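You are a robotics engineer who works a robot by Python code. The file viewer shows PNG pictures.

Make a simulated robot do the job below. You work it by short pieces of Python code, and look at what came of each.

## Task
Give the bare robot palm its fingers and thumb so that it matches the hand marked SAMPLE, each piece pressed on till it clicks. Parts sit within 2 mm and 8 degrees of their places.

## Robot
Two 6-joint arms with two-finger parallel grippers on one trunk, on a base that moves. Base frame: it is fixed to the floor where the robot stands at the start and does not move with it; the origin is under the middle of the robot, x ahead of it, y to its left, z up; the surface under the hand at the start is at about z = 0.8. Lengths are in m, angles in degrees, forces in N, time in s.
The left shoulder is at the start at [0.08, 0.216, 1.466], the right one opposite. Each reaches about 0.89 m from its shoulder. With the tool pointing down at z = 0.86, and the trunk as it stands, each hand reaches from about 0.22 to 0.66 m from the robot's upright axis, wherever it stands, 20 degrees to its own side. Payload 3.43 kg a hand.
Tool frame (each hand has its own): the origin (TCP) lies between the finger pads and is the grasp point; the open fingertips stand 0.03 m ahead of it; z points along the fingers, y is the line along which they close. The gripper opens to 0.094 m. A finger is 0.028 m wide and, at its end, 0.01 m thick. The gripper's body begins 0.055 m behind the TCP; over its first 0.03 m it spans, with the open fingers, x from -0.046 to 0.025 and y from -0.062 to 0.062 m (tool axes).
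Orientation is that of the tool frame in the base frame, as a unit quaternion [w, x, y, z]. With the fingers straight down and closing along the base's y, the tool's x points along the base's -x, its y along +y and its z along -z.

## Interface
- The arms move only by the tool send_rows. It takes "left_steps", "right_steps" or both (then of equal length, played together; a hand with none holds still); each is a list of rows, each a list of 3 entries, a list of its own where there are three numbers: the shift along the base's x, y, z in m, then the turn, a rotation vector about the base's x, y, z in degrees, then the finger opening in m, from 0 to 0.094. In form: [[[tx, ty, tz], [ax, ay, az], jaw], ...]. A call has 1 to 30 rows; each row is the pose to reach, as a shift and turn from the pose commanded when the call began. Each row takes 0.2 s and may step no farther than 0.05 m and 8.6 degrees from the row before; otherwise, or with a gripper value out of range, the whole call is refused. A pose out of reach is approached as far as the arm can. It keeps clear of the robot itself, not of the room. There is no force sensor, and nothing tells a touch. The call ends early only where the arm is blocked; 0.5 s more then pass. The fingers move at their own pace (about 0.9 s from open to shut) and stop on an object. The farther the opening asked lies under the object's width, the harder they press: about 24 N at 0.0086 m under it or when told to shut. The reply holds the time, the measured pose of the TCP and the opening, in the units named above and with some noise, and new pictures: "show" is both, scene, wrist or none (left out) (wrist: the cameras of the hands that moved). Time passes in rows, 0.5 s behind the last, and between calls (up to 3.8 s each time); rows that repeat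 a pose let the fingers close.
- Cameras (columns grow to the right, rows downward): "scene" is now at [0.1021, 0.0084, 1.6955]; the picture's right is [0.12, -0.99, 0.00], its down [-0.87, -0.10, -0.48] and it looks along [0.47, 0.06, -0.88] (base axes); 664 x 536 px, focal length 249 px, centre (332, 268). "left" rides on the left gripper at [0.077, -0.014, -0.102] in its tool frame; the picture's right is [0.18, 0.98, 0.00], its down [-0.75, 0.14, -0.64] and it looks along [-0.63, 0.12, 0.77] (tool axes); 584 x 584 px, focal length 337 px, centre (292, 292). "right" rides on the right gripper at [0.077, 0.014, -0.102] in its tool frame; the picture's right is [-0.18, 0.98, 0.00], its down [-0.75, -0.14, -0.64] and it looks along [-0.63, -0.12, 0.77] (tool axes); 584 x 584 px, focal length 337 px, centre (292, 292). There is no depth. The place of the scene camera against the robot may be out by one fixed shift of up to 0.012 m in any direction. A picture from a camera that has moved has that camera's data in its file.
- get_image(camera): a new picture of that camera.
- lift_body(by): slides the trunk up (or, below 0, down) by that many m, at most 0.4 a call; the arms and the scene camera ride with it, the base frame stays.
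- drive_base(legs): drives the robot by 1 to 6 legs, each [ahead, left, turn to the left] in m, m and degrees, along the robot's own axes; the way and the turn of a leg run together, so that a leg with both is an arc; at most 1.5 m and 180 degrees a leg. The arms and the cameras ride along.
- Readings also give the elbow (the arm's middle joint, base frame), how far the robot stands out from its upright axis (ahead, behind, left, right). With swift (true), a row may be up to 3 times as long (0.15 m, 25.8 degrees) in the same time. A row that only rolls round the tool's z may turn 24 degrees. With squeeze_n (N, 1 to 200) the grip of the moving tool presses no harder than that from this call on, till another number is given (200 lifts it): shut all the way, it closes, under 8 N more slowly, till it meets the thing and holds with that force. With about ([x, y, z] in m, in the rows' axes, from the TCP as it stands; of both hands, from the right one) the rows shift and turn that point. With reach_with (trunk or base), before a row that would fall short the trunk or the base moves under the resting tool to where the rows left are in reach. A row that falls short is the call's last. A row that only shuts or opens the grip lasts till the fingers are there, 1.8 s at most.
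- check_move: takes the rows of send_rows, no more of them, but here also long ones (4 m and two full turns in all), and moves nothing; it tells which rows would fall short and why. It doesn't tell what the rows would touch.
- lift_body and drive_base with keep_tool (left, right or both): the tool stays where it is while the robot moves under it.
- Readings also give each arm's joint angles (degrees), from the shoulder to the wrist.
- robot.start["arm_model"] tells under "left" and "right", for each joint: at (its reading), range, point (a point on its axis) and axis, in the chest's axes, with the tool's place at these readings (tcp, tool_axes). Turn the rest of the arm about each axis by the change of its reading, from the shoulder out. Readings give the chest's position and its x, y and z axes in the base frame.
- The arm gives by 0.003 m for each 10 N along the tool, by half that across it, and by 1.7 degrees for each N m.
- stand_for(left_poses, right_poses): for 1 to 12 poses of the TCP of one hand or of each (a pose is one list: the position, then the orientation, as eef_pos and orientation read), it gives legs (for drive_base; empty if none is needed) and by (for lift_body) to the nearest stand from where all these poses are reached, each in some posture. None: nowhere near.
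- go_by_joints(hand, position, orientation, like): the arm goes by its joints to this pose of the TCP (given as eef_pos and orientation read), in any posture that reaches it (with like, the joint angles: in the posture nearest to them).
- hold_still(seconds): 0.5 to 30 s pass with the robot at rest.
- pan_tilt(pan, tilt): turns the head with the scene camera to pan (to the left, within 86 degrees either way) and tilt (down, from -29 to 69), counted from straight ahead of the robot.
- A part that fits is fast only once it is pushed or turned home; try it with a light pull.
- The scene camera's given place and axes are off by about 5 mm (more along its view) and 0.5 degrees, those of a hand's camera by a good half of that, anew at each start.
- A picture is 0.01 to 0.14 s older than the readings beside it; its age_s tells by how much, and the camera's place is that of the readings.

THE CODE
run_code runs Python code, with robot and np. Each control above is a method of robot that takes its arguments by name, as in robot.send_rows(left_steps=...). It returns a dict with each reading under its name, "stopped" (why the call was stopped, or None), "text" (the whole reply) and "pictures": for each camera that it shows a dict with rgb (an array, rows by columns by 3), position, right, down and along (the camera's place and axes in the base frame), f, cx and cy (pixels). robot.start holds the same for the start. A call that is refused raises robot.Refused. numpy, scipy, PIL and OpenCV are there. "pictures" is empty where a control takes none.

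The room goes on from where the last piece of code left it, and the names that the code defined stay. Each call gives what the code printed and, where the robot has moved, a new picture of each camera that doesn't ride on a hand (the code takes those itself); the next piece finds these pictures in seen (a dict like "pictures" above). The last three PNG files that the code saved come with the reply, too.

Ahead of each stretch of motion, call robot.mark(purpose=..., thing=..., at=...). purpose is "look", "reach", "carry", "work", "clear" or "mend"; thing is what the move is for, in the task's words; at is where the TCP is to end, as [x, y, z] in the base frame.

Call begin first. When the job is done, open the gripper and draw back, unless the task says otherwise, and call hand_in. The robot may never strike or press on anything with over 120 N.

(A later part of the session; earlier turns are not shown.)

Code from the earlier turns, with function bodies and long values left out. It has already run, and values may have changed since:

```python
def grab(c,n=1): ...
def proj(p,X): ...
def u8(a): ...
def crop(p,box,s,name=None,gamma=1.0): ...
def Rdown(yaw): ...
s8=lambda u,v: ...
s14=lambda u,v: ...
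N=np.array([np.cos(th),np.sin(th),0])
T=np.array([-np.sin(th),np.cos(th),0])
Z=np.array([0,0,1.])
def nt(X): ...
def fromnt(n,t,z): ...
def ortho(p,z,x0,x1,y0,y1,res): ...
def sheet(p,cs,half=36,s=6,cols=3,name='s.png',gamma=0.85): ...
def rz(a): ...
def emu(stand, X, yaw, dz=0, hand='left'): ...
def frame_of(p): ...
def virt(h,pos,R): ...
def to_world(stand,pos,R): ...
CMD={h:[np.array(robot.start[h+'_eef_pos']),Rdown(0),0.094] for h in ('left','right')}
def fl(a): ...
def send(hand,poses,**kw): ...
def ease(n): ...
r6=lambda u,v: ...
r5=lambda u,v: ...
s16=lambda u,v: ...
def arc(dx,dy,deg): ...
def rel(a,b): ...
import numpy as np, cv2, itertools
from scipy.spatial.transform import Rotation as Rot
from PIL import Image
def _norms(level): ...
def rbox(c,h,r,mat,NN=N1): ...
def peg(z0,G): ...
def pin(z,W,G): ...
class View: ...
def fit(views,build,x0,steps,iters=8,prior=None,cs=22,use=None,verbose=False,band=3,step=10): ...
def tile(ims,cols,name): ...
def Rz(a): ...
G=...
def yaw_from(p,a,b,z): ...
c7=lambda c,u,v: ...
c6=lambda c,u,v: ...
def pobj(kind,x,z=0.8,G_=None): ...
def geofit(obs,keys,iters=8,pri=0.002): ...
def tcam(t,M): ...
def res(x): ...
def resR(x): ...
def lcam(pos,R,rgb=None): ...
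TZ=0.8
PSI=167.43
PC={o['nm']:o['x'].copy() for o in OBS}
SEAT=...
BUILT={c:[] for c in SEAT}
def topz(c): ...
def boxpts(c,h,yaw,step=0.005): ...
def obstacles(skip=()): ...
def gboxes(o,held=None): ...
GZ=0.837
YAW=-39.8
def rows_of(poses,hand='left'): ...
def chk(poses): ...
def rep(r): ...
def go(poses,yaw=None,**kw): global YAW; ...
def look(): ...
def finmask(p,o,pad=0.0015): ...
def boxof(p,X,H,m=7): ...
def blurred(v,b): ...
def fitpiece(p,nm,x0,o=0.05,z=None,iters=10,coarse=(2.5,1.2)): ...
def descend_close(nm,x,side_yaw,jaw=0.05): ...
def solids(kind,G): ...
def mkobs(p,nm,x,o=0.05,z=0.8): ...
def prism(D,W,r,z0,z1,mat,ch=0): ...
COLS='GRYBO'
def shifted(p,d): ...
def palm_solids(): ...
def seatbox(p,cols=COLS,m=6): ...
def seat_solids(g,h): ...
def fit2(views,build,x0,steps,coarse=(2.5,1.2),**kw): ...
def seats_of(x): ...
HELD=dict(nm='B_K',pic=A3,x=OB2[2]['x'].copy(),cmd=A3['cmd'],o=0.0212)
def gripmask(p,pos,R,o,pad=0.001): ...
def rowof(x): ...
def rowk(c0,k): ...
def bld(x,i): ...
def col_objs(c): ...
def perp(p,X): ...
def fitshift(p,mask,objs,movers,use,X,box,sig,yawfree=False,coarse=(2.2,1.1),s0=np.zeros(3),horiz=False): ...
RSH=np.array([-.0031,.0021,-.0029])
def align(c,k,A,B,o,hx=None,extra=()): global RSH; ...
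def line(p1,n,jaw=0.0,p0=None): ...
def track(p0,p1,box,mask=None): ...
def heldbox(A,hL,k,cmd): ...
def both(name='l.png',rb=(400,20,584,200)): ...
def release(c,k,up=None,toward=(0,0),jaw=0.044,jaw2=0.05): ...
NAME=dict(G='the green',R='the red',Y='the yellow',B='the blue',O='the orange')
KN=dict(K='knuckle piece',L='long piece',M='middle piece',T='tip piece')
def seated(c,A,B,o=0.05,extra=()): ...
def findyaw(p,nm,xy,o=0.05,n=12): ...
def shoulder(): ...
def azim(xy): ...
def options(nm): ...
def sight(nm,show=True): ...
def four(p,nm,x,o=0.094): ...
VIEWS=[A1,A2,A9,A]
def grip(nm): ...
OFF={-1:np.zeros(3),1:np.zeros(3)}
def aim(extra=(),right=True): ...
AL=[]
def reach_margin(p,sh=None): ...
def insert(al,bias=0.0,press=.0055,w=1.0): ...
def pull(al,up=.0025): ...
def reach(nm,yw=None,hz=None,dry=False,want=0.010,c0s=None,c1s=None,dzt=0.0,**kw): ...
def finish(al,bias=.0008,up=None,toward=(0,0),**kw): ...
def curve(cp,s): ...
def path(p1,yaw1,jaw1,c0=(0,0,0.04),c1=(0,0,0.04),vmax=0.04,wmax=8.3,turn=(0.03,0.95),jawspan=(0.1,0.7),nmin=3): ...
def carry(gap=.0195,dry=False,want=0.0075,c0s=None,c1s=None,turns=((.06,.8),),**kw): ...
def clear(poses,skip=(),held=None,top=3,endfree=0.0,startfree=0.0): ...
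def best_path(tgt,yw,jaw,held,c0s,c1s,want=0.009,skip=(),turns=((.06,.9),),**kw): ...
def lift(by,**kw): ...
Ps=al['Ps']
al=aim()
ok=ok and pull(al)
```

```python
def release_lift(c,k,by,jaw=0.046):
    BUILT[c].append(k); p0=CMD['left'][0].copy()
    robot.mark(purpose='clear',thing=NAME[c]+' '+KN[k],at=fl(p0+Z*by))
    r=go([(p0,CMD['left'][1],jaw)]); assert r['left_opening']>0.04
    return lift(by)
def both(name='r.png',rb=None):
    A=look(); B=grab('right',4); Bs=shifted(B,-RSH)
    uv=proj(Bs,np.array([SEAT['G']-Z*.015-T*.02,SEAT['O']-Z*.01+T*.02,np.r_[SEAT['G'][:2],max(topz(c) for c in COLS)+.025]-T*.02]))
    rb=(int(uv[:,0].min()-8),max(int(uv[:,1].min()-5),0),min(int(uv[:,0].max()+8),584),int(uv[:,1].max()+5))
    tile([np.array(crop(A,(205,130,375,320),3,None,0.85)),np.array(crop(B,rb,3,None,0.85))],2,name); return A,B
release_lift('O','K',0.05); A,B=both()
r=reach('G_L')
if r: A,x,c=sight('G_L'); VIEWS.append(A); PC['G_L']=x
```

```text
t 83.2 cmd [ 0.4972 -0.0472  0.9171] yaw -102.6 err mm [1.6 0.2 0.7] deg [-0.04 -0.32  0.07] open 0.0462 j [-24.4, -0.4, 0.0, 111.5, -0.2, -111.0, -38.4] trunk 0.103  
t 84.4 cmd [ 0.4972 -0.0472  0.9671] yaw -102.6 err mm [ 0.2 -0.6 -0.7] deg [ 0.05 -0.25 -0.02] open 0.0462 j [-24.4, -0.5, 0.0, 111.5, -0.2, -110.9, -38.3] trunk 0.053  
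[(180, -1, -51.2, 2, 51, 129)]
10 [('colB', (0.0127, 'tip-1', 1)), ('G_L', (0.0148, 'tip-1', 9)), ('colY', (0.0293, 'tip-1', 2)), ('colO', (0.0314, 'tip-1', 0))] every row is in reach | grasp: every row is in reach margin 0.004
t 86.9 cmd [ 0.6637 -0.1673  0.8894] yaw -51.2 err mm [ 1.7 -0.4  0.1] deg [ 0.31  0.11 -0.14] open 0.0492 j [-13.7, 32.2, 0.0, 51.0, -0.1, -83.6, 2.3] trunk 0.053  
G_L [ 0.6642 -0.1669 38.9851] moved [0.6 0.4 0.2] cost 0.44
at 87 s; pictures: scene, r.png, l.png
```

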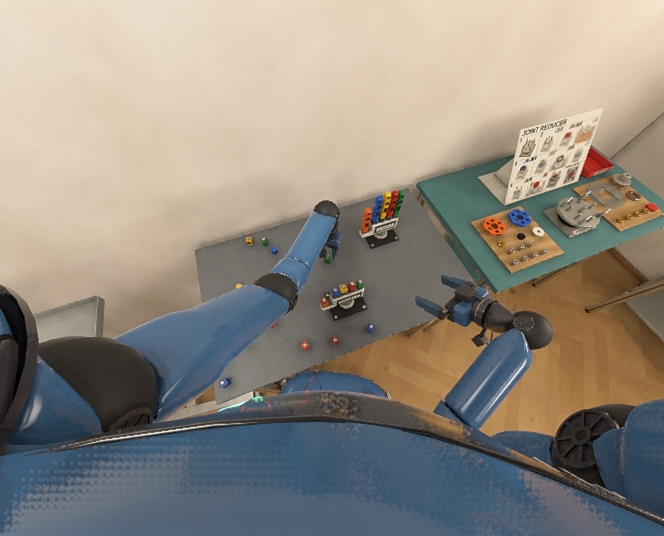

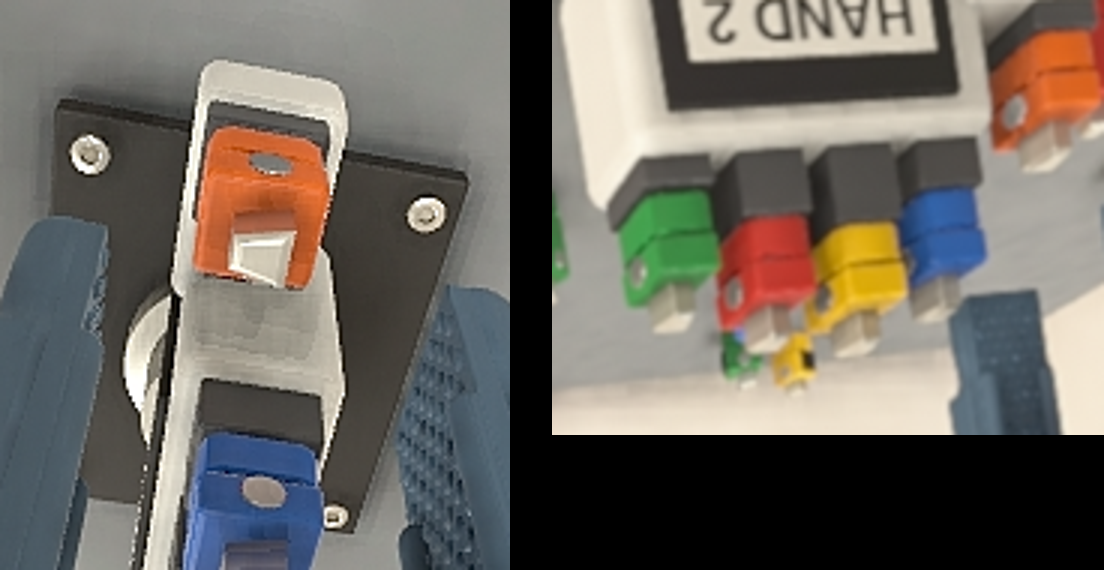

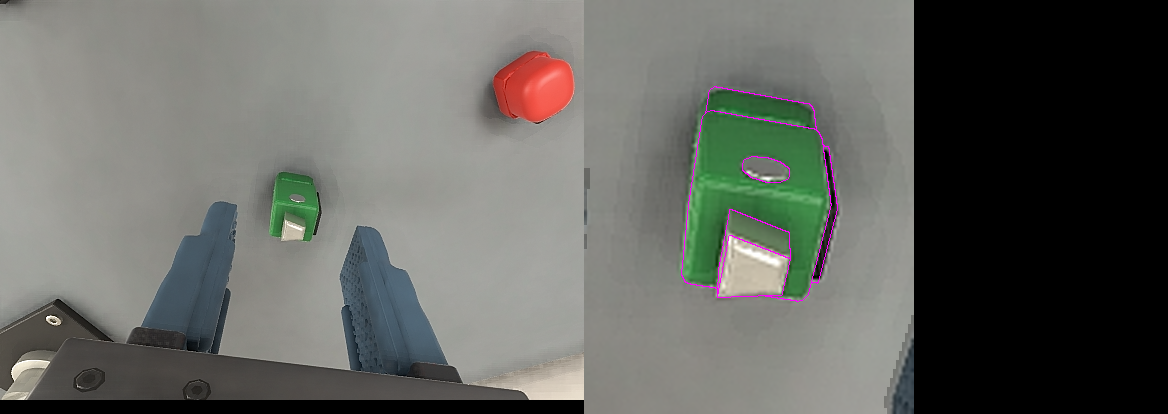

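```python
grip('G_L')
A=HELD['pic']; xh,c,v=fitpiece(A,'G_L',x,o=HELD['o']); print('in tool',(CMD['left'][1].inv().apply(np.r_[xh[:2],TZ]-CMD['left'][0])*1e3).round(2),xh[2]-x[2])
robot.mark(purpose='carry',thing='the green long piece',at=fl(np.r_[SEAT['G'][:2],topz('G')+GZ-TZ]))
lift(0.052)
r=carry()
if r: al=aim()
```

```text
t 89.3 cmd [ 0.6649 -0.1664  0.837 ] yaw -51.0 err mm [ 1.4 -2.1 -0.1] deg [ 0.   -0.26 -0.02] open 0.0253 j [-13.6, 38.0, 0.0, 30.6, -0.2, -68.5, 2.5] trunk 0.053  
Traceback (most recent call last):
  File "code63", line 2, in <module>
    grip('G_L')
    ~~~~^^^^^^^
  File "code45", line 10, in grip
    assert 0.019<r['left_opening']<0.0245, 'odd opening'
           ^^^^^^^^^^^^^^^^^^^^^^^^^^^^^^
AssertionError: odd opening
at 89 s; pictures: scene
```

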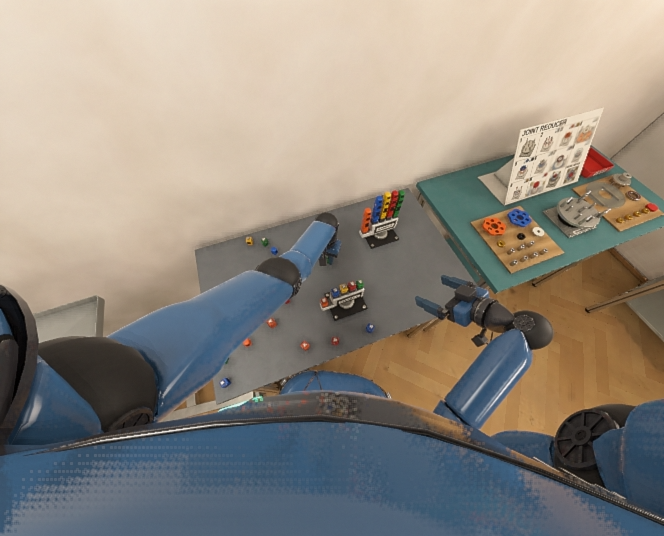

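```python
A=look(); xh,c,v=fitpiece(A,'G_L',x,o=HELD['o']); print('in tool',(CMD['left'][1].inv().apply(np.r_[xh[:2],TZ]-CMD['left'][0])*1e3).round(2),xh[2]-x[2],c)
tile([np.array(crop(A,(210,170,380,370),4,None,.7)),v.outline([pobj('L',xh)],5,gamma=.7)],2,'l.png')
```

```text
in tool [-6.8e-01 -3.0e-02  3.7e+01] -0.071933636478974 0.36244547
at 89 s; pictures: l.png
```

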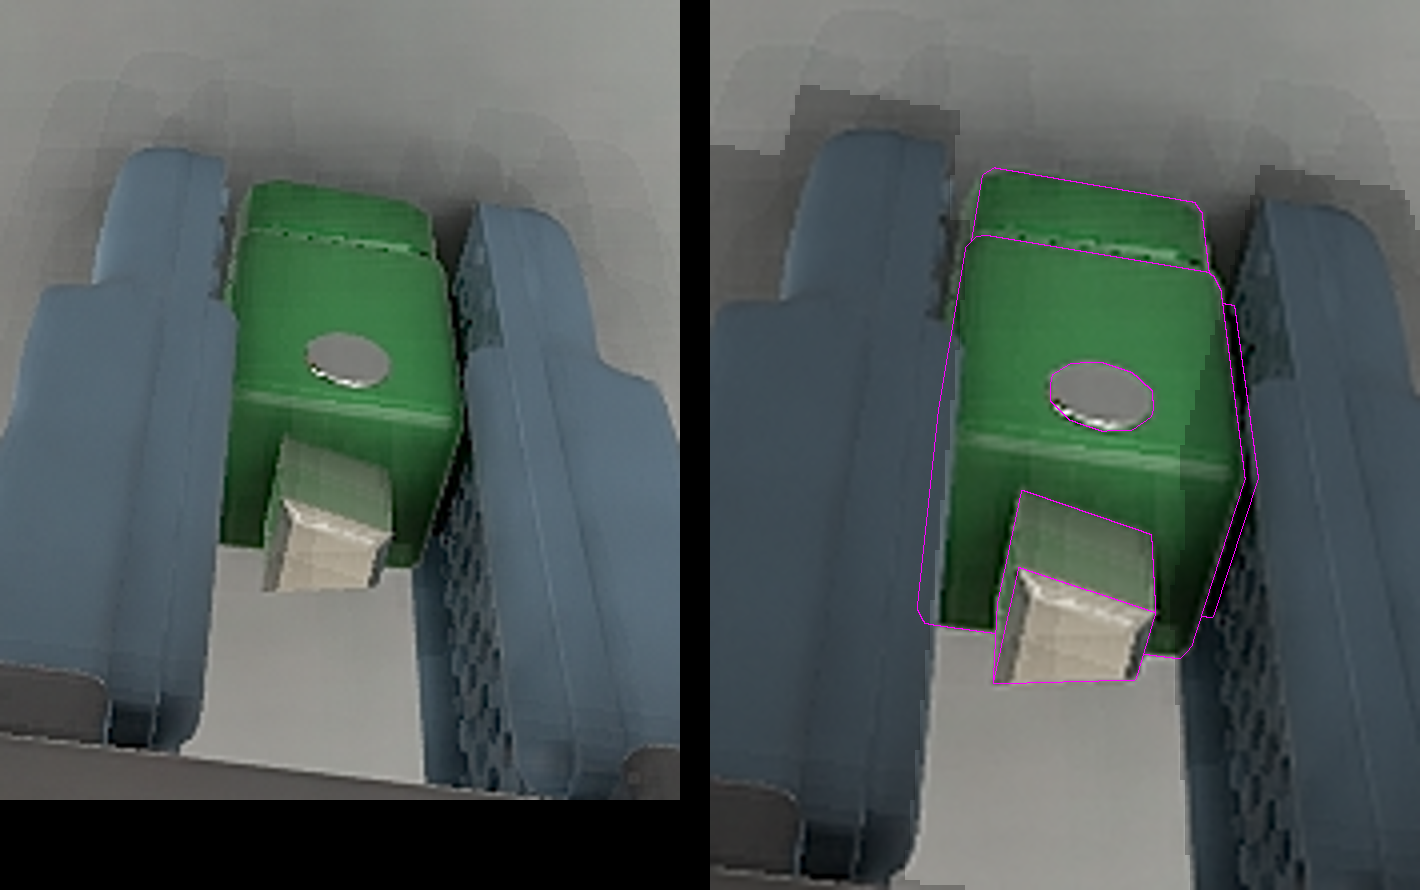

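```python
import inspect
def descend_close(nm,x,side_yaw,jaw=0.05):
    c=np.array([x[0],x[1],GZ])
    ps=path(c,side_yaw,jaw,c0=(0,0,-.005),c1=(0,0,.015),vmax=0.02,turn=(0,.6)); ps.append((c,Rdown(side_yaw),0.0))
    return go(ps,side_yaw)
def grip(nm):
    x=PC[nm]; y=x[2]-90; y+=180*round((YAW-y)/180)
    r=descend_close(nm,x,y); HELD.update(nm=nm,o=r['left_opening'],pic=look(),side=-1 if abs((y-(x[2]-90)+180)%360-180)<10 else 1); del PC[nm]
    assert 0.018<r['left_opening']<0.0265, 'odd opening'
    xh,c,v=fitpiece(HELD['pic'],nm,x,o=HELD['o'],coarse=(1.5,)); HELD['hx']=CMD['left'][1].inv().apply(np.r_[xh[:2],TZ]-CMD['left'][0])
    print('in tool',(HELD['hx']*1e3).round(2),'yaw %.1f cost %.2f'%(xh[2]-x[2],c)); HELD['v']=v.outline([pobj(nm[2],xh)],4,gamma=.7)
    return r
def carry(gap=.0195,dry=False,want=0.0075,c0s=None,c1s=None,turns=((.06,.8),),**kw):
    nm=HELD['nm']; c,k=nm[0],nm[2]; yw=PSI-90 if HELD['side']<0 else PSI-270
    tgt=np.r_[SEAT[c][:2],topz(c)+gap+GZ-TZ]+OFF[HELD['side']]-Rdown(yw).apply(HELD['hx']*[1,1,0])
    d=CMD['left'][0]-tgt; s_=np.sign(d@N); dz=max(-d[2],0.03)
    c0s=c0s or [Z*dz*f for f in (.9,1.2)]
    c1s=c1s or ([N*s_*a+T*t_+Z*h for a,t_ in ((0,.06),(.06,.04),(.08,0)) for h in (.005,.02,.05)]+
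                [[N*s_*a+T*t_+Z*h,Z*h] for a,t_ in ((.03,.1),(.09,.03),(.1,0)) for h in (.005,.012,.02,.028,.036,.046)])
    b=best_path(tgt,yw,0.0,k,c0s,c1s,want=want,turns=turns,**kw)
    if b is None: print('no path in reach; margin at target',reach_margin(tgt)); return None
    ps=b[1]; ck=chk(ps); print(len(ps),b[2][:3],'top z %.3f'%max(p[0][2] for p in ps),ck)
    if dry or b[0]<0.004 or ck!='every row is in reach': print('NOT MOVED'); return None
    robot.mark(purpose='carry',thing=NAME[c]+' '+KN[k],at=fl(tgt-[0,0,gap]))
    return go(ps,yw)
def aim(extra=(),right=True):
    nm=HELD['nm']; A=look(); B=grab('right',5) if right else None
    a=align(nm[0],nm[2],A,B,HELD['o'],hx=HELD['hx'],extra=extra); a.update(A=A,B=B,nm=nm,side=HELD['side'],cmd=CMD['left'][0].copy()); AL.append(a); return a
HELD['hx']=np.array([-.0007,0,.037]); OFF[-1]=-N*.0002; OFF[1]=-N*.0003+T*.0005
robot.mark(purpose='carry',thing='the green long piece',at=fl(np.r_[SEAT['G'][:2],topz('G')+GZ-TZ]))
lift(0.052)
r=carry()
if r: al=aim()
```

```text
t 90.5 cmd [ 0.6649 -0.1664  0.889 ] yaw -51.0 err mm [ 1.3 -0.  -0.7] deg [ 0.   -0.26 -0.02] open 0.0253 j [-13.6, 38.1, 0.0, 30.2, -0.2, -68.3, 2.6] trunk 0.001  
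19 [('colG', (0.0097, 'held', 18)), ('colR', (0.0109, 'tip1', 17)), ('colY', (0.0329, 'tip1', 16))] top z 0.992 every row is in reach
t 94.8 cmd [ 0.4748 -0.1773  0.9917] yaw 77.4 err mm [ 0.9  0.7 -0.1] deg [ 0.09  0.07 -0.5 ] open 0.0253 j [-33.9, 16.6, 0.0, 84.8, 0.0, -101.3, 150.8] trunk 0.001  
held in tool [-0.45 -0.04 37.  ] yaw -0.1 target shift [-0.65  2.4   0.  ] relL [ -0.49   2.65 -19.5 ] rel [ -0.47   2.58 -19.36] lam -0.14 res 0.65 cost [0.54 0.74 0.21 0.23]
at 95 s; pictures: scene, a.png
```

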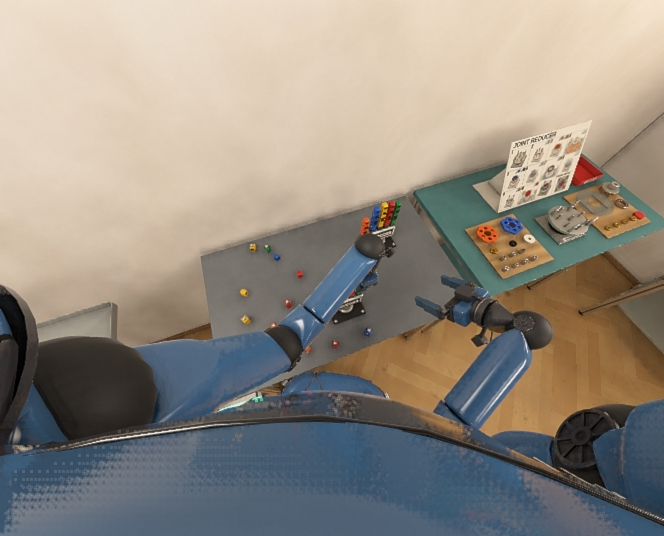

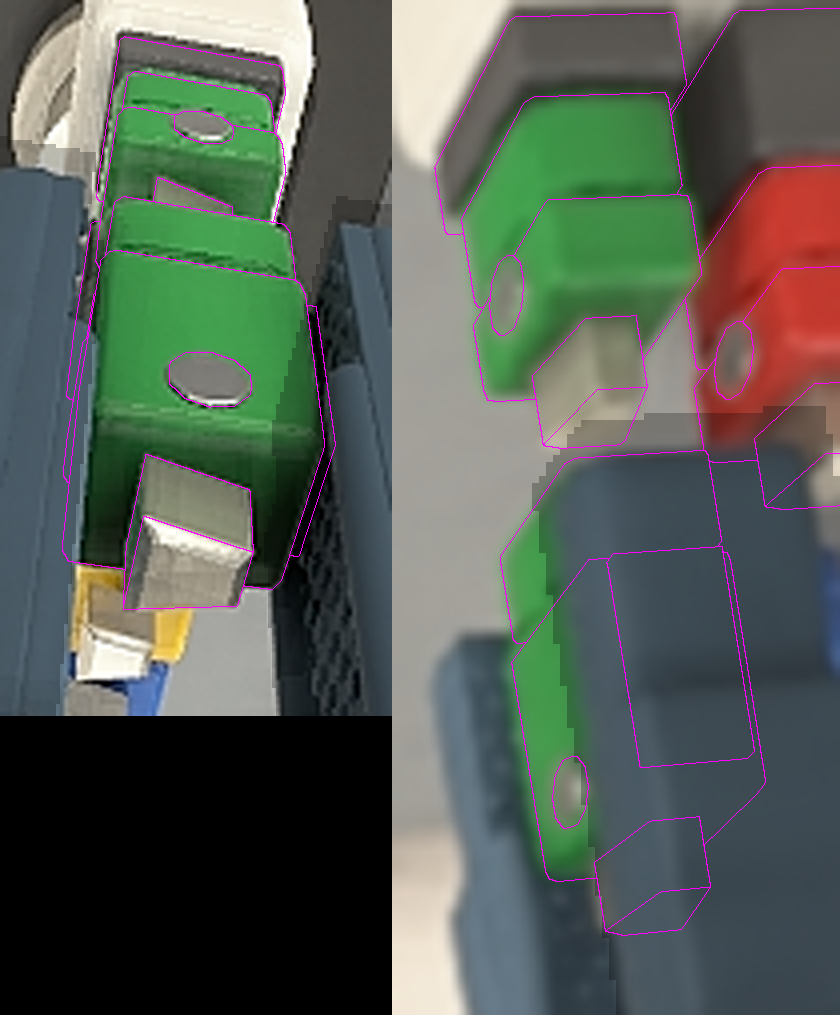

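```python
ok=insert(al,bias=0,press=.008)
ok=ok and pull(al); print('HOLDS' if ok else 'CHECK')
if ok:
    release('G','L'); A,B=both()
    for nm in ('R_L','Y_L','B_L','O_L'): print(nm,options(nm))
else: A,B=both()
```

```text
using rel [ -0.47   2.58 -19.36]
t 96.4 cmd [ 0.4749 -0.1747  0.9643] yaw 77.4 err mm [ 0.8 -0.4  6.2] deg [-0.05  0.25  0.07] open 0.0252 j [-33.6, 16.4, 0.0, 81.0, 0.3, -97.5, 151.0] trunk 0.001  
pressed: reading - seat -1.8 mm, slip px [-0.21  0.07] q 0.98
t 97.3 cmd [ 0.4749 -0.1747  0.9748] yaw 77.4 err mm [ 2.1 -0.6 -1. ] deg [0.   0.   0.07] open 0.0252 j [-33.7, 16.2, 0.0, 82.3, 0.0, -98.4, 151.1] trunk 0.001  
pulled: rose 3.3 mm, slip px [ 0.03 -0.01] background px [ 2.23 -0.85] q 0.99
CHECK
at 97 s; pictures: scene, r.png
```

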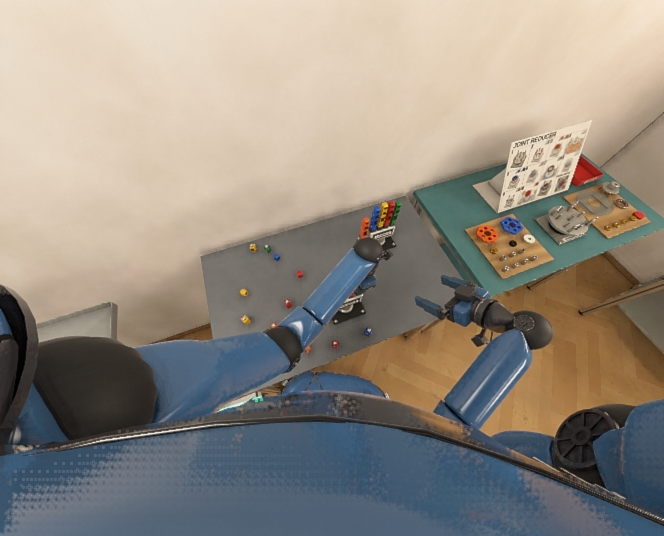

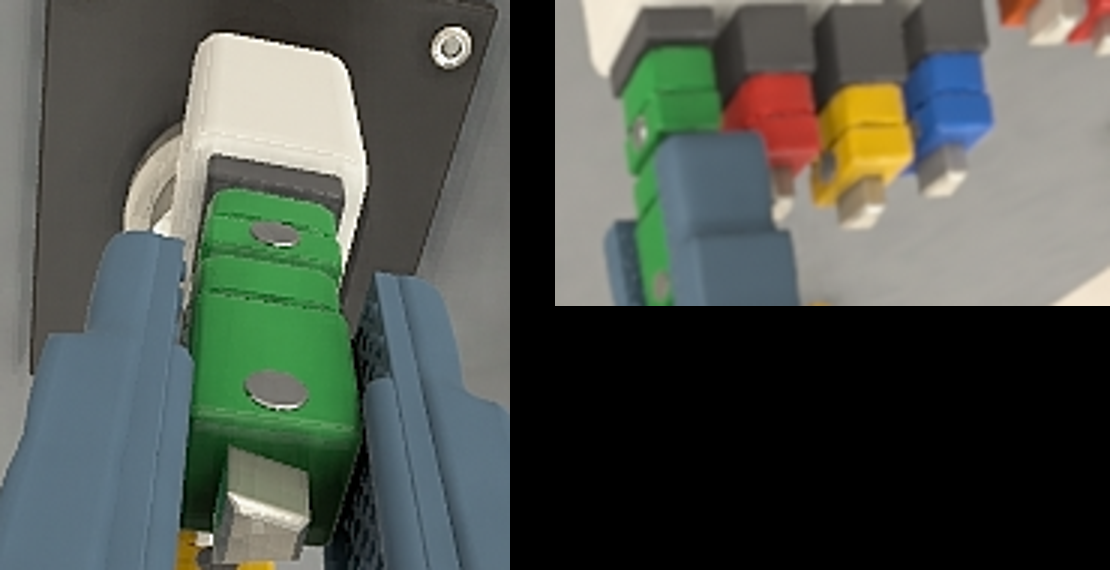

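```python
def redo(al,gap=.0145):
    nm=al['nm']; Ps=al['Ps']
    robot.mark(purpose='mend',thing='lift %s %s clear to press it again'%(NAME[nm[0]],KN[nm[2]]),at=fl(Ps+Z*gap))
    go(line(Ps+Z*gap,3)); return aim()
al=redo(al)
```

```text
t 98.3 cmd [ 0.4749 -0.1747  0.9868] yaw 77.4 err mm [ 1.8 -0.2  0.2] deg [ 0.07 -0.09  0.07] open 0.0252 j [-33.7, 16.3, 0.0, 84.2, 0.0, -100.5, 151.1] trunk 0.001  
held in tool [-0.5   0.07 37.  ] yaw 0.6 target shift [-1.61  3.24  0.  ] relL [ -0.86   0.87 -14.64] rel [ -0.9    1.07 -15.02] lam 0.38 res 0.07 cost [0.57 0.73 0.2  0.22]
at 98 s; pictures: scene, a.png
```

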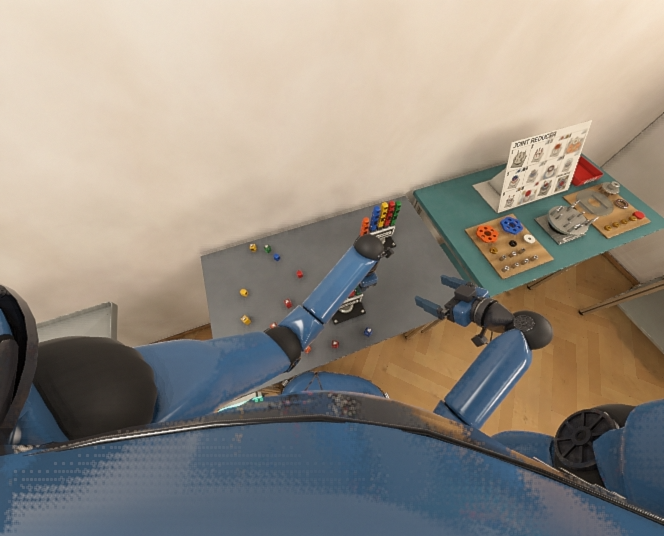

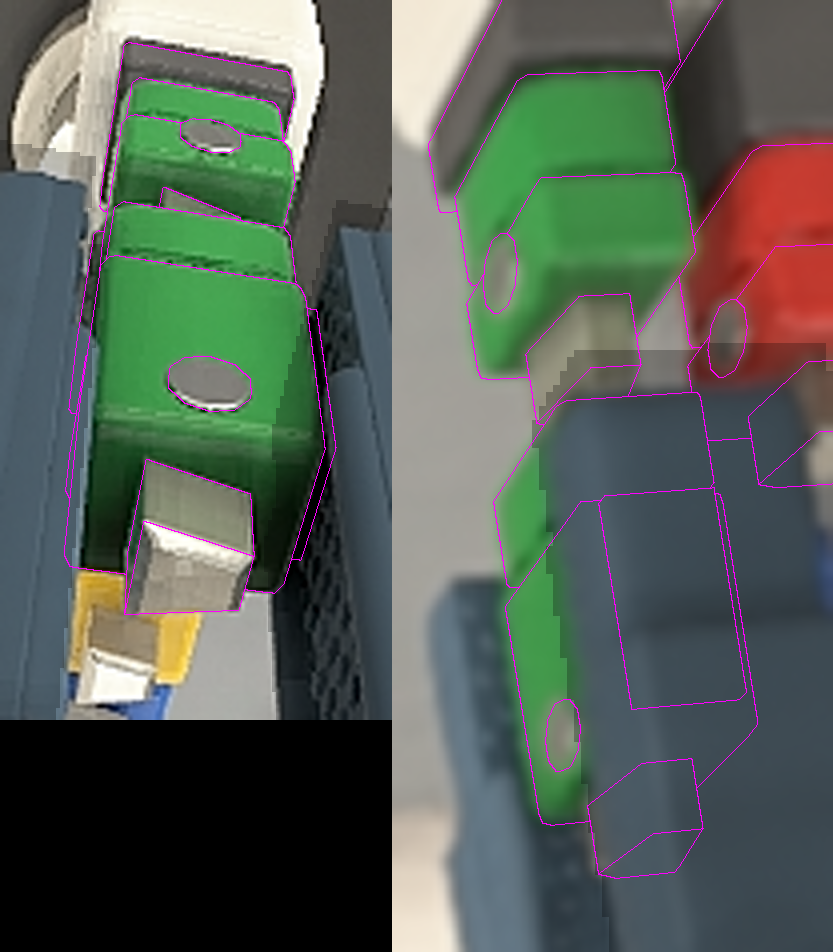

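```python
ok=insert(al,bias=0,press=.009)
ok=ok and pull(al); print('HOLDS' if ok else 'CHECK')
if ok:
    release('G','L'); A,B=both()
    for nm in ('R_L','Y_L','B_L','O_L'): print(nm,options(nm))
else: A,B=both()
```

```text
using rel [ -0.9    1.07 -15.02]
t 100.0 cmd [ 0.4743 -0.1735  0.9628] yaw 77.4 err mm [ 1.9 -0.4  7.3] deg [0.   0.   0.07] open 0.0252 j [-33.7, 16.3, 0.0, 81.0, 0.1, -97.4, 151.1] trunk 0.001  
pressed: reading - seat -1.7 mm, slip px [ 0.03 -0.03] q 1.00
t 101.1 cmd [ 0.4743 -0.1735  0.9743] yaw 77.4 err mm [ 2.4 -0.6  0.5] deg [ 0.07 -0.09  0.07] open 0.0252 j [-33.8, 16.0, 0.0, 82.6, 0.0, -98.6, 151.2] trunk 0.001  
pulled: rose 4.7 mm, slip px [-0.06  0.09] background px [-0.14 -3.02] q 0.99
CHECK
at 101 s; pictures: scene, r.png
```

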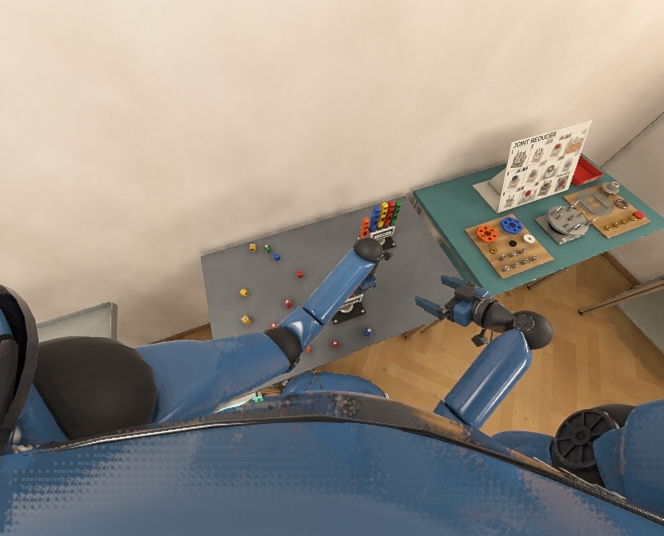

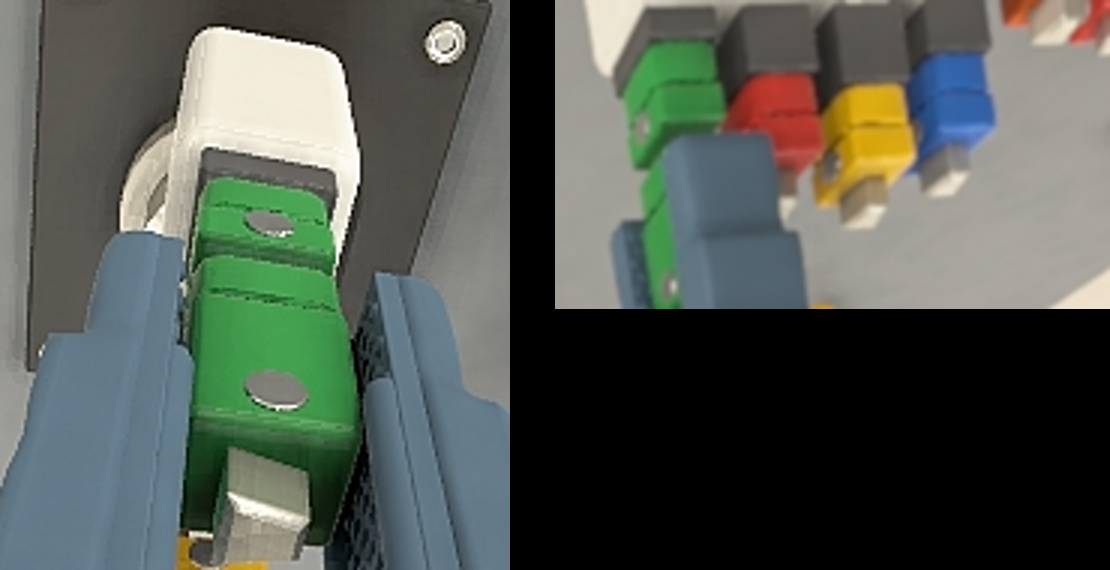

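```python
Bfree=B; zfree=CMD['left'][0][2]; Ps=al['Ps'].copy(); Ps[2]=0.9698; R=CMD['left'][1]
robot.mark(purpose='mend',thing='lift the green long piece clear and press it home again',at=fl(Ps))
ps=[(Ps+Z*h,R,0.0) for h in (.009,.0135,.015,.013,.008,.003,-.002,-.0065,-.0075)]
r=go(ps); Ap=look(); Bp=grab('right',5)
def fingerdz(B0,B1,P0):
    """rise of the left hand's near finger against the palm, seen by the right camera (m); P0: TCP at B0"""
    Bs=shifted(B0,-RSH); X=P0-N*.024-Z*.022
    Q=np.array([X+T*a+Z*b for a in (-.017,.016) for b in (-.0085,.016)]); uv=proj(Bs,Q)
    exp=proj(Bs,X+Z*EXP[0])-proj(Bs,X); e=np.round(exp).astype(int)
    B1s=dict(B1); B1s['rgb']=np.roll(B1['rgb'],(-e[1],-e[0]),(0,1))
    d,q=track(B0,B1s,(*uv.min(0),*uv.max(0))); d=d+e
    uv=proj(Bs,np.array([SEAT['G']-Z*.012-N*.012-T*.008,SEAT['B']-Z*.012-N*.012+T*.008,SEAT['B']+Z*.003-N*.012+T*.008])); lo=np.maximum(uv.min(0)-[0,8],0)
    d0,q0=track(B0,B1,(*lo,*uv.max(0)))
    g=(proj(Bs,X+Z*(EXP[0]+.001))-proj(Bs,X+Z*EXP[0]))/.001; return EXP[0]+((d-d0-exp)@g)/(g@g),q,q0
EXP=[-.004]; print('from free pull pose',fingerdz(Bfree,Bp,np.r_[Ps[:2],zfree]))
EXP=[-.016]; print('from hover 2',fingerdz(al['B'],Bp,al['cmd']),al['cmd'][2])
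EXP=[-.020]; print('from hover 1',fingerdz(AL[-2]['B'],Bp,AL[-2]['cmd']),AL[-2]['cmd'][2])
```

```text
t 103.1 cmd [ 0.4743 -0.1735  0.9623] yaw 77.4 err mm [ 0.9 -1.6  7.4] deg [0.   0.   0.07] open 0.0252 j [-33.7, 16.2, 0.0, 81.3, 0.2, -97.5, 151.0] trunk 0.001  
from free pull pose (np.float64(-0.0040348246844978935), np.float32(0.8734451), np.float32(0.9514037))
from hover 2 (np.float64(-0.004644600787782347), np.float32(0.610259), np.float32(0.941436)) 0.9868041970540322
from hover 1 (np.float64(-0.009017230235366581), np.float32(0.38173634), np.float32(0.9429001)) 0.9916659082901405
at 103 s; pictures: scene
```

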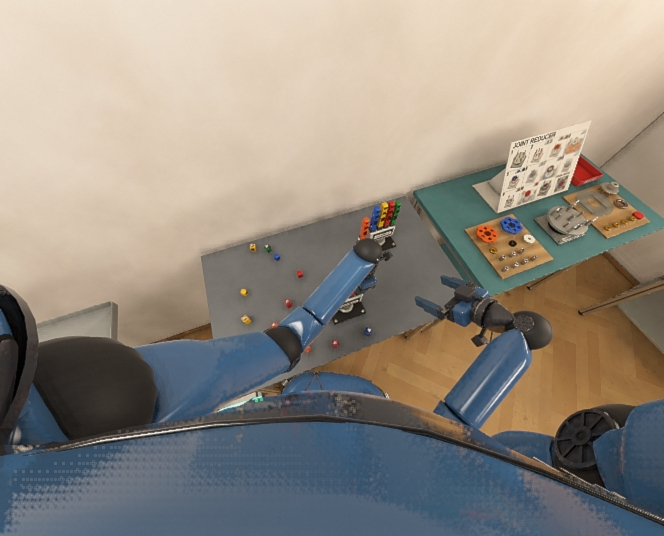

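```python
def stepz(B,P,o,show=None):
    """height (m, up to a constant) of the step on the near finger's back, against the seats' front edges"""
    Bs=shifted(B,-RSH); zs=np.arange(-.012,.012,.0001)
    def prof(X0,ts):
        X=X0+zs[:,None,None]*Z+ts[None,:,None]*T; uv=proj(Bs,X).astype(np.float32)
        return cv2.remap(B['rgb'].astype(np.float32),uv[...,0]-.5,uv[...,1]-.5,cv2.INTER_CUBIC).mean(1)
    pf=prof(P-N*(o/2+.012)-Z*.03,np.linspace(-.008,.008,9))
    # the tip edge: finger colour above, other below
    ref=pf[-60:-30].mean(0); dd=np.linalg.norm(pf-ref,axis=1)
    g=np.abs(np.gradient(cv2.GaussianBlur(pf,(0,0),3),axis=0)).sum(1)
    i=len(dd)-45
    while i>0 and dd[i]<25: i-=1
    a,b=max(i-14,0),i+14; j=a+g[a:b].argmax(); w=g[max(j-8,0):j+9]; zt=P[2]-.03+(zs[max(j-8,0):j+9]@w)/w.sum()
    return zt
def palmz(B):
    Bs=shifted(B,-RSH); zs=np.arange(-.005,.005,.0001); out=[]
    for c in 'RYB':
        X=SEAT[c]-N*.0105+zs[:,None,None]*Z+np.linspace(-.006,.006,7)[None,:,None]*T; uv=proj(Bs,X).astype(np.float32)
        pf=cv2.remap(B['rgb'].astype(np.float32),uv[...,0]-.5,uv[...,1]-.5,cv2.INTER_CUBIC).mean(1)
        g=np.abs(np.gradient(cv2.GaussianBlur(pf,(0,0),3),axis=0)).sum(1); j=g.argmax(); w=g[max(j-8,0):j+9]; out.append((zs[max(j-8,0):j+9]@w)/w.sum())
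    return np.array(out)
for nm,Bx,P in (('hover1',AL[-2]['B'],AL[-2]['cmd']),('hover2',al['B'],al['cmd']),('free pull',Bfree,np.r_[Ps[:2],zfree]),('pressed',Bp,Ps)):
    pz=palmz(Bx); zt=stepz(Bx,P,.0252)-np.median(pz); print(nm,'cmd %.4f seen %.4f'%(P[2],zt+.03),(pz*1e3).round(2))
tile([np.array(crop(b,(385,10,485,140),4,None,.85)) for b in (AL[-2]['B'],al['B'],Bfree,Bp)],4,'r.png')
```

```text
hover1 cmd 0.9917 seen 0.9940 [-2.58 -1.08  0.12]
hover2 cmd 0.9868 seen 0.9898 [-2.64 -1.    0.24]
free pull cmd 0.9743 seen 0.9771 [-2.39 -0.9   0.  ]
pressed cmd 0.9698 seen 0.9722 [-3.39 -1.89 -0.62]
at 103 s; pictures: r.png
```

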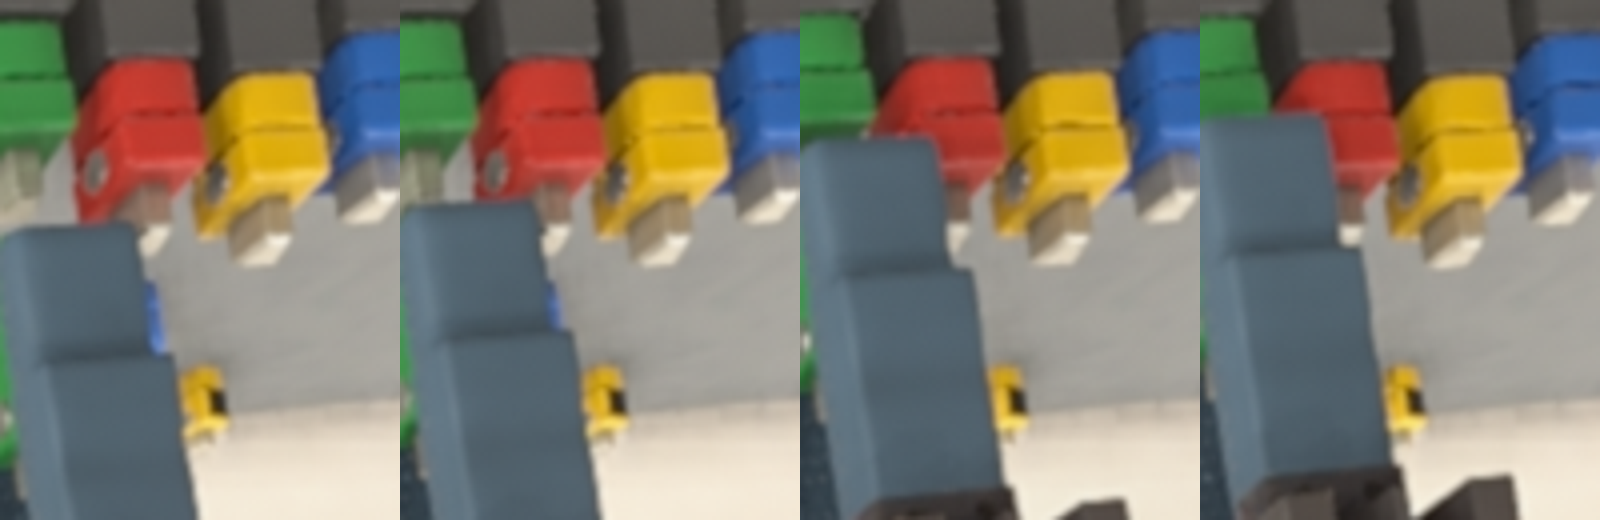

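```python
def rect(B,n,t0,t1,z0,z1,res=.0002,sh=None):
    Bs=shifted(B,-RSH if sh is None else -sh); ts=np.arange(t1,t0,-res); zs=np.arange(z1,z0,-res)
    X=n*N+ts[None,:,None]*T+zs[:,None,None]*Z; uv=proj(Bs,X).astype(np.float32)
    return u8(255*(np.clip(cv2.remap(B['rgb'].astype(np.float32),uv[...,0]-.5,uv[...,1]-.5,cv2.INTER_CUBIC),0,255)/255)**.8)
ims=[]
for Bx in (AL[-2]['B'],al['B'],Bfree,Bp):
    o=rect(Bx,.4917,-.095,.04,.898,.962,res=.00016).copy()
    for z in np.arange(.90,.96,.01): o[int((.962-z)/.00016),::6]=[255,0,255]
    ims.append(o)
tile(ims,2,'r.png')
tile([np.array(crop(a,(250,165,345,265),4,None,.8)) for a in (AL[-2]['A'],AL[-2]['Ap'],AL[-2]['Aq'],al['A'],al['Ap'],al['Aq'],Ap)],4,'l.png')
```

```text
at 103 s; pictures: r.png, l.png
```

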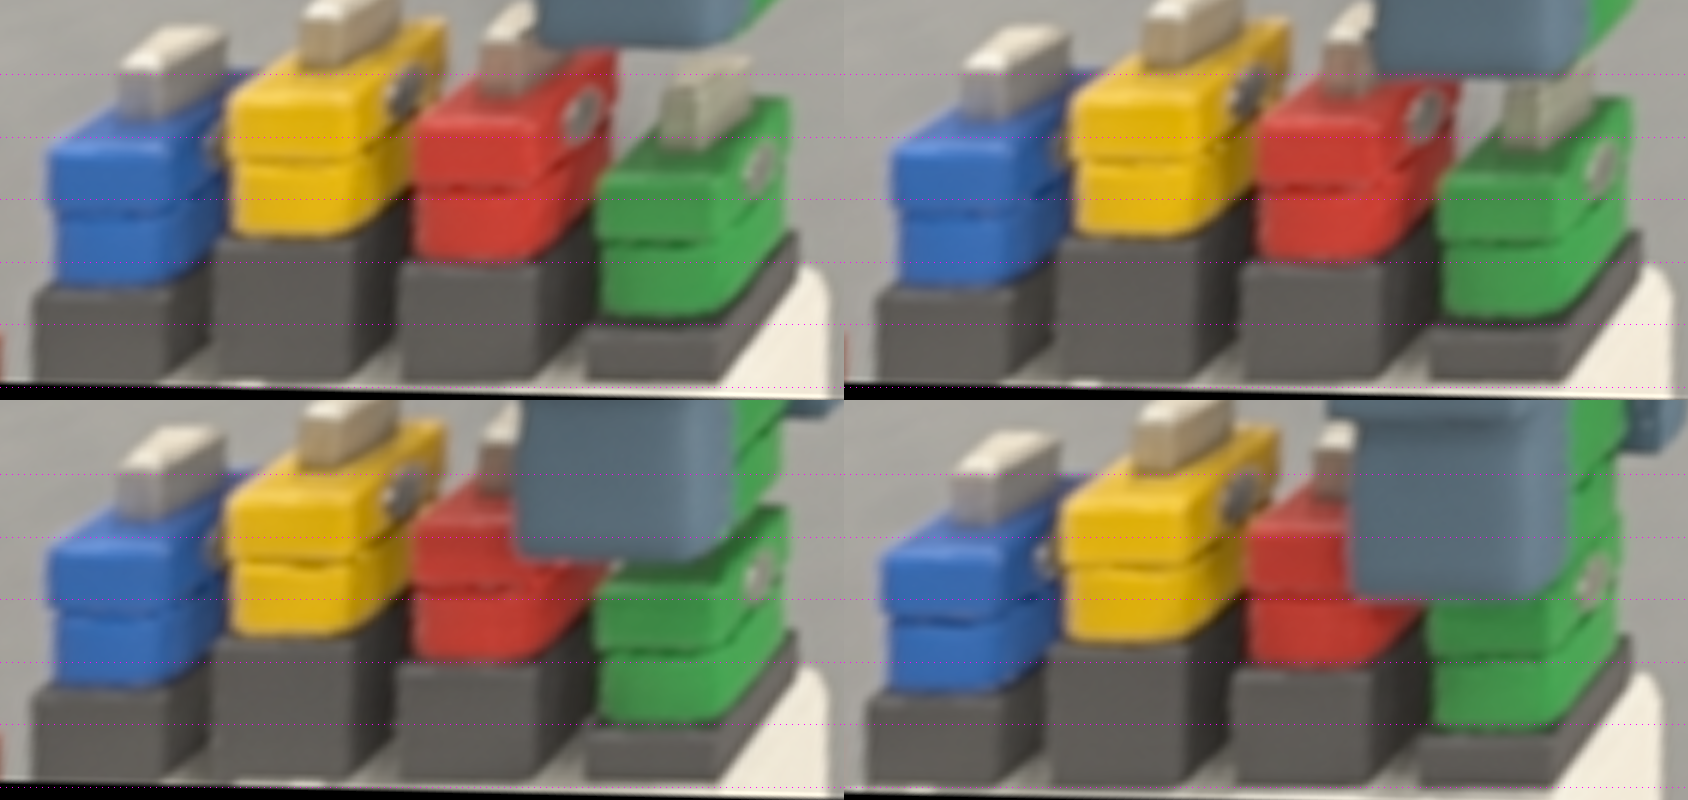

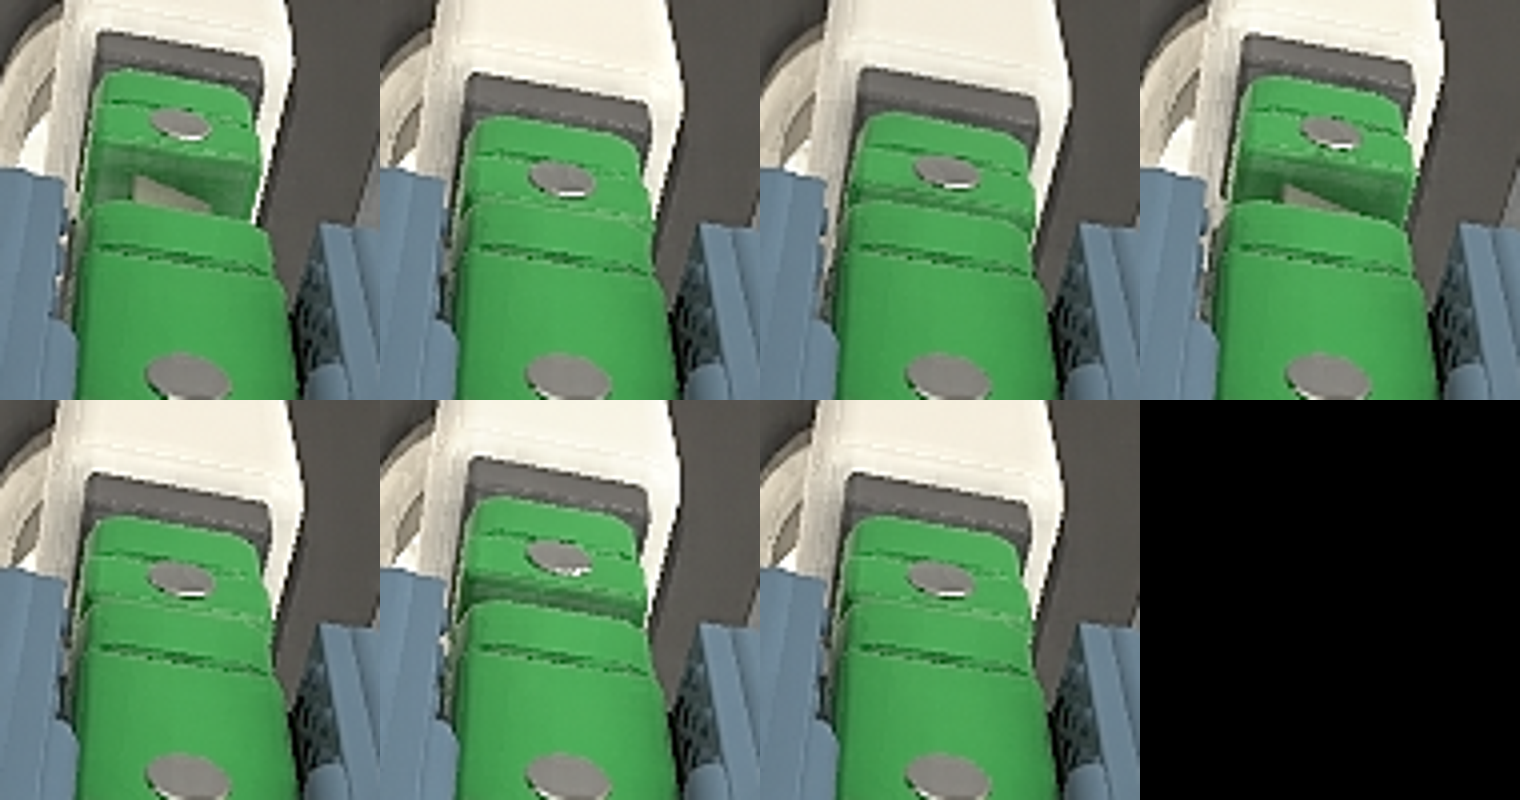

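```python
rp=r; hb=al['hb']; Ps[2]=0.9698
robot.mark(purpose='work',thing='press the green long piece onto the little finger',at=fl(Ps))
r=go(line(Ps-Z*.0115,2)); Ap2=look()
print('dz',(r['left_eef_pos'][2]-rp['left_eef_pos'][2])*1e3,'slip',track(Ap,Ap2,hb),'knuckle',track(Ap,Ap2,(282,200,312,218)),'palm',track(Ap,Ap2,(265,140,335,190)))
```

```text
t 103.7 cmd [ 0.4743 -0.1735  0.9583] yaw 77.4 err mm [ 0.8 -1.6 11.4] deg [-0.09 -0.07 -0.09] open 0.0252 j [-33.7, 16.3, 0.0, 81.1, 0.1, -97.4, 151.0] trunk 0.001  
dz 0.0 slip (array([-0.05016315, -0.08280466]), np.float32(0.9947725)) knuckle (array([-0.04074996,  0.01564812]), np.float32(0.99732137)) palm (array([0.07712517, 0.09306686]), np.float32(0.998881))
at 104 s; pictures: scene
```

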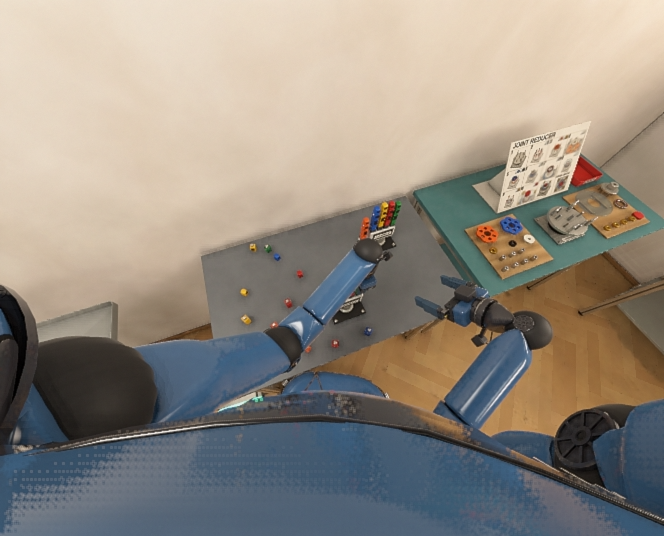

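```python
robot.mark(purpose='work',thing='light pull on the green long piece',at=fl(np.r_[Ps[:2],0.9713]))
rp=r; r=go(line(np.r_[Ps[:2],0.9713],3)); Aq=look(); Bq=grab('right',5)
print('dz',(r['left_eef_pos'][2]-rp['left_eef_pos'][2])*1e3,'slip',track(Ap,Aq,hb),'knuckle',track(Ap,Aq,(282,200,312,218)),'palm',track(Ap,Aq,(265,140,335,190)))
pz=palmz(Bq); print('seen',stepz(Bq,Ps,.0252)-np.median(pz)+.03,pz)
```

```text
t 104.7 cmd [ 0.4743 -0.1735  0.9713] yaw 77.4 err mm [ 0.8 -1.7 -1.6] deg [ 0.07 -0.09 -0.09] open 0.0252 j [-33.8, 15.9, 0.0, 82.0, 0.0, -97.9, 151.2] trunk 0.001  
dz 0.0 slip (array([-0.13268845,  0.02019802]), np.float32(0.99571055)) knuckle (array([-0.00084093, -0.00521071]), np.float32(0.9971672)) palm (array([ 0.0948097 , -0.12389153]), np.float32(0.99917334))
seen 0.9710744202022747 [ 1.27861581e-05 -9.03032222e-04  5.69105883e-05]
at 105 s; pictures: scene
```

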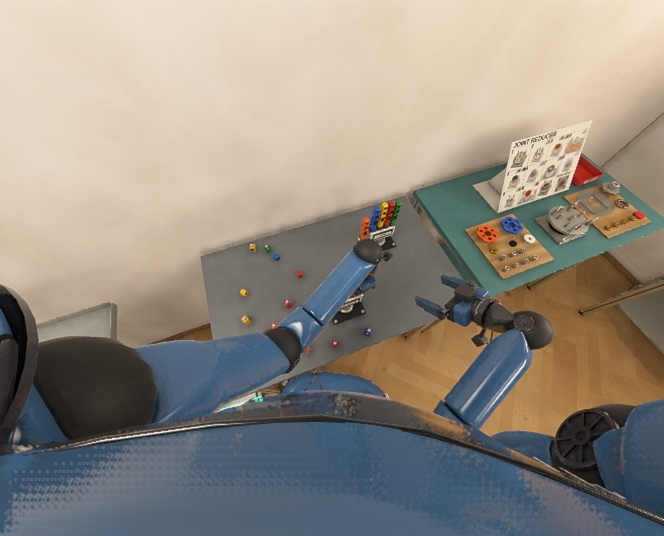

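```python
release('G','L'); A,B=both()
def fitcols(B,cols=COLS,mask=None,show=True,name='a.png',n0=None):
    """height of every piece over its nominal place, from the right camera"""
    global RSH
    objs=[];tag=[]
    for c in COLS:
        for j,o in enumerate(col_objs(c)): objs.append(o); tag.append((c,j))
    cp,cR=CMD['left'][0],CMD['left'][1]
    ob=[(S,q+RSH,R) for S,q,R in objs]
    m=gripmask(shifted(B,-RSH),cp,cR,CMD['left'][2])&gripmask(shifted(B,-RSH),cp,cR*Rot.from_euler('z',180,degrees=True),CMD['left'][2])
    def bx(idx,mg):
        uv=np.vstack([proj(B,np.array([ob[i][1]+a*N+b*T+z*Z for a in (-.012,.012) for b in (-.011,.011) for z in ((-.012,0) if tag[i][1]==0 else (0,G['H'+BUILT[tag[i][0]][tag[i][1]-1]]+.008))])) for i in idx]); return np.r_[uv.min(0)-mg,uv.max(0)+mg]
    base=[i for i,t in enumerate(tag) if t[1]==1 and t[0] in 'RYB']
    s1,_,c1,v1,ob=fitshift(B,m,ob,list(range(len(ob))),base,SEAT['Y']+RSH,bx(base,6),.9,coarse=(1.5,)); RSH=RSH+s1; out={}
    for c in cols:
        idx=[i for i,t in enumerate(tag) if t[0]==c and t[1]>0]; v=View(B,bx(idx,5),ss=3,sig=.9,mask=m); n=len(idx)
        near=[i for i,t in enumerate(tag) if abs(COLS.index(t[0])-COLS.index(c))<=1]
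        bl=lambda x,_:[(ob[i][0],ob[i][1]+(Z*x[idx.index(i)]+T*x[n] if i in idx else 0),ob[i][2]) for i in near]
        x,sd,cc=fit2([v],bl,np.zeros(n+1),[3.5e-4]*(n+1),coarse=(1.2,),iters=8,use=[near.index(i) for i in idx],band=2,step=9)
        out[c]=x; print(c,'dz mm',(x[:n]*1e3).round(2),'dt %.2f'%(x[n]*1e3),'cost %.2f'%cc)
        for j,i in enumerate(idx): ob[i]=(ob[i][0],ob[i][1]+Z*x[j]+T*x[n],ob[i][2])
    if show: tile([View(B,bx(range(len(ob)),4),mask=m).outline(ob,4)],1,name)
    return out
fitcols(B,'GRYB',show=False)
o=rect(B,.4917,-.095,.075,.895,.99,res=.00018); Image.fromarray(o).save('l.png')
```

```text
clear [('colG', (0.0079, 'fin-1', 0)), ('colR', (0.0079, 'tip-1', 0)), ('colY', (0.0313, 'tip-1', 0))] every row is in reach
t 106.5 cmd [ 0.4743 -0.1735  1.0237] yaw 77.4 err mm [ 1.3 -1.2  1.2] deg [-0.18 -0.14 -0.09] open 0.0502 j [-33.8, 16.8, 0.0, 90.4, 0.1, -107.0, 151.1] trunk 0.001  
G dz mm [-0.92 -1.74] dt 0.55 cost 0.16
R dz mm [-0.02] dt -0.16 cost 0.30
Y dz mm [-0.25] dt -0.04 cost 0.52
B dz mm [0.13] dt -0.43 cost 0.34
at 107 s; pictures: scene, r.png, l.png
```

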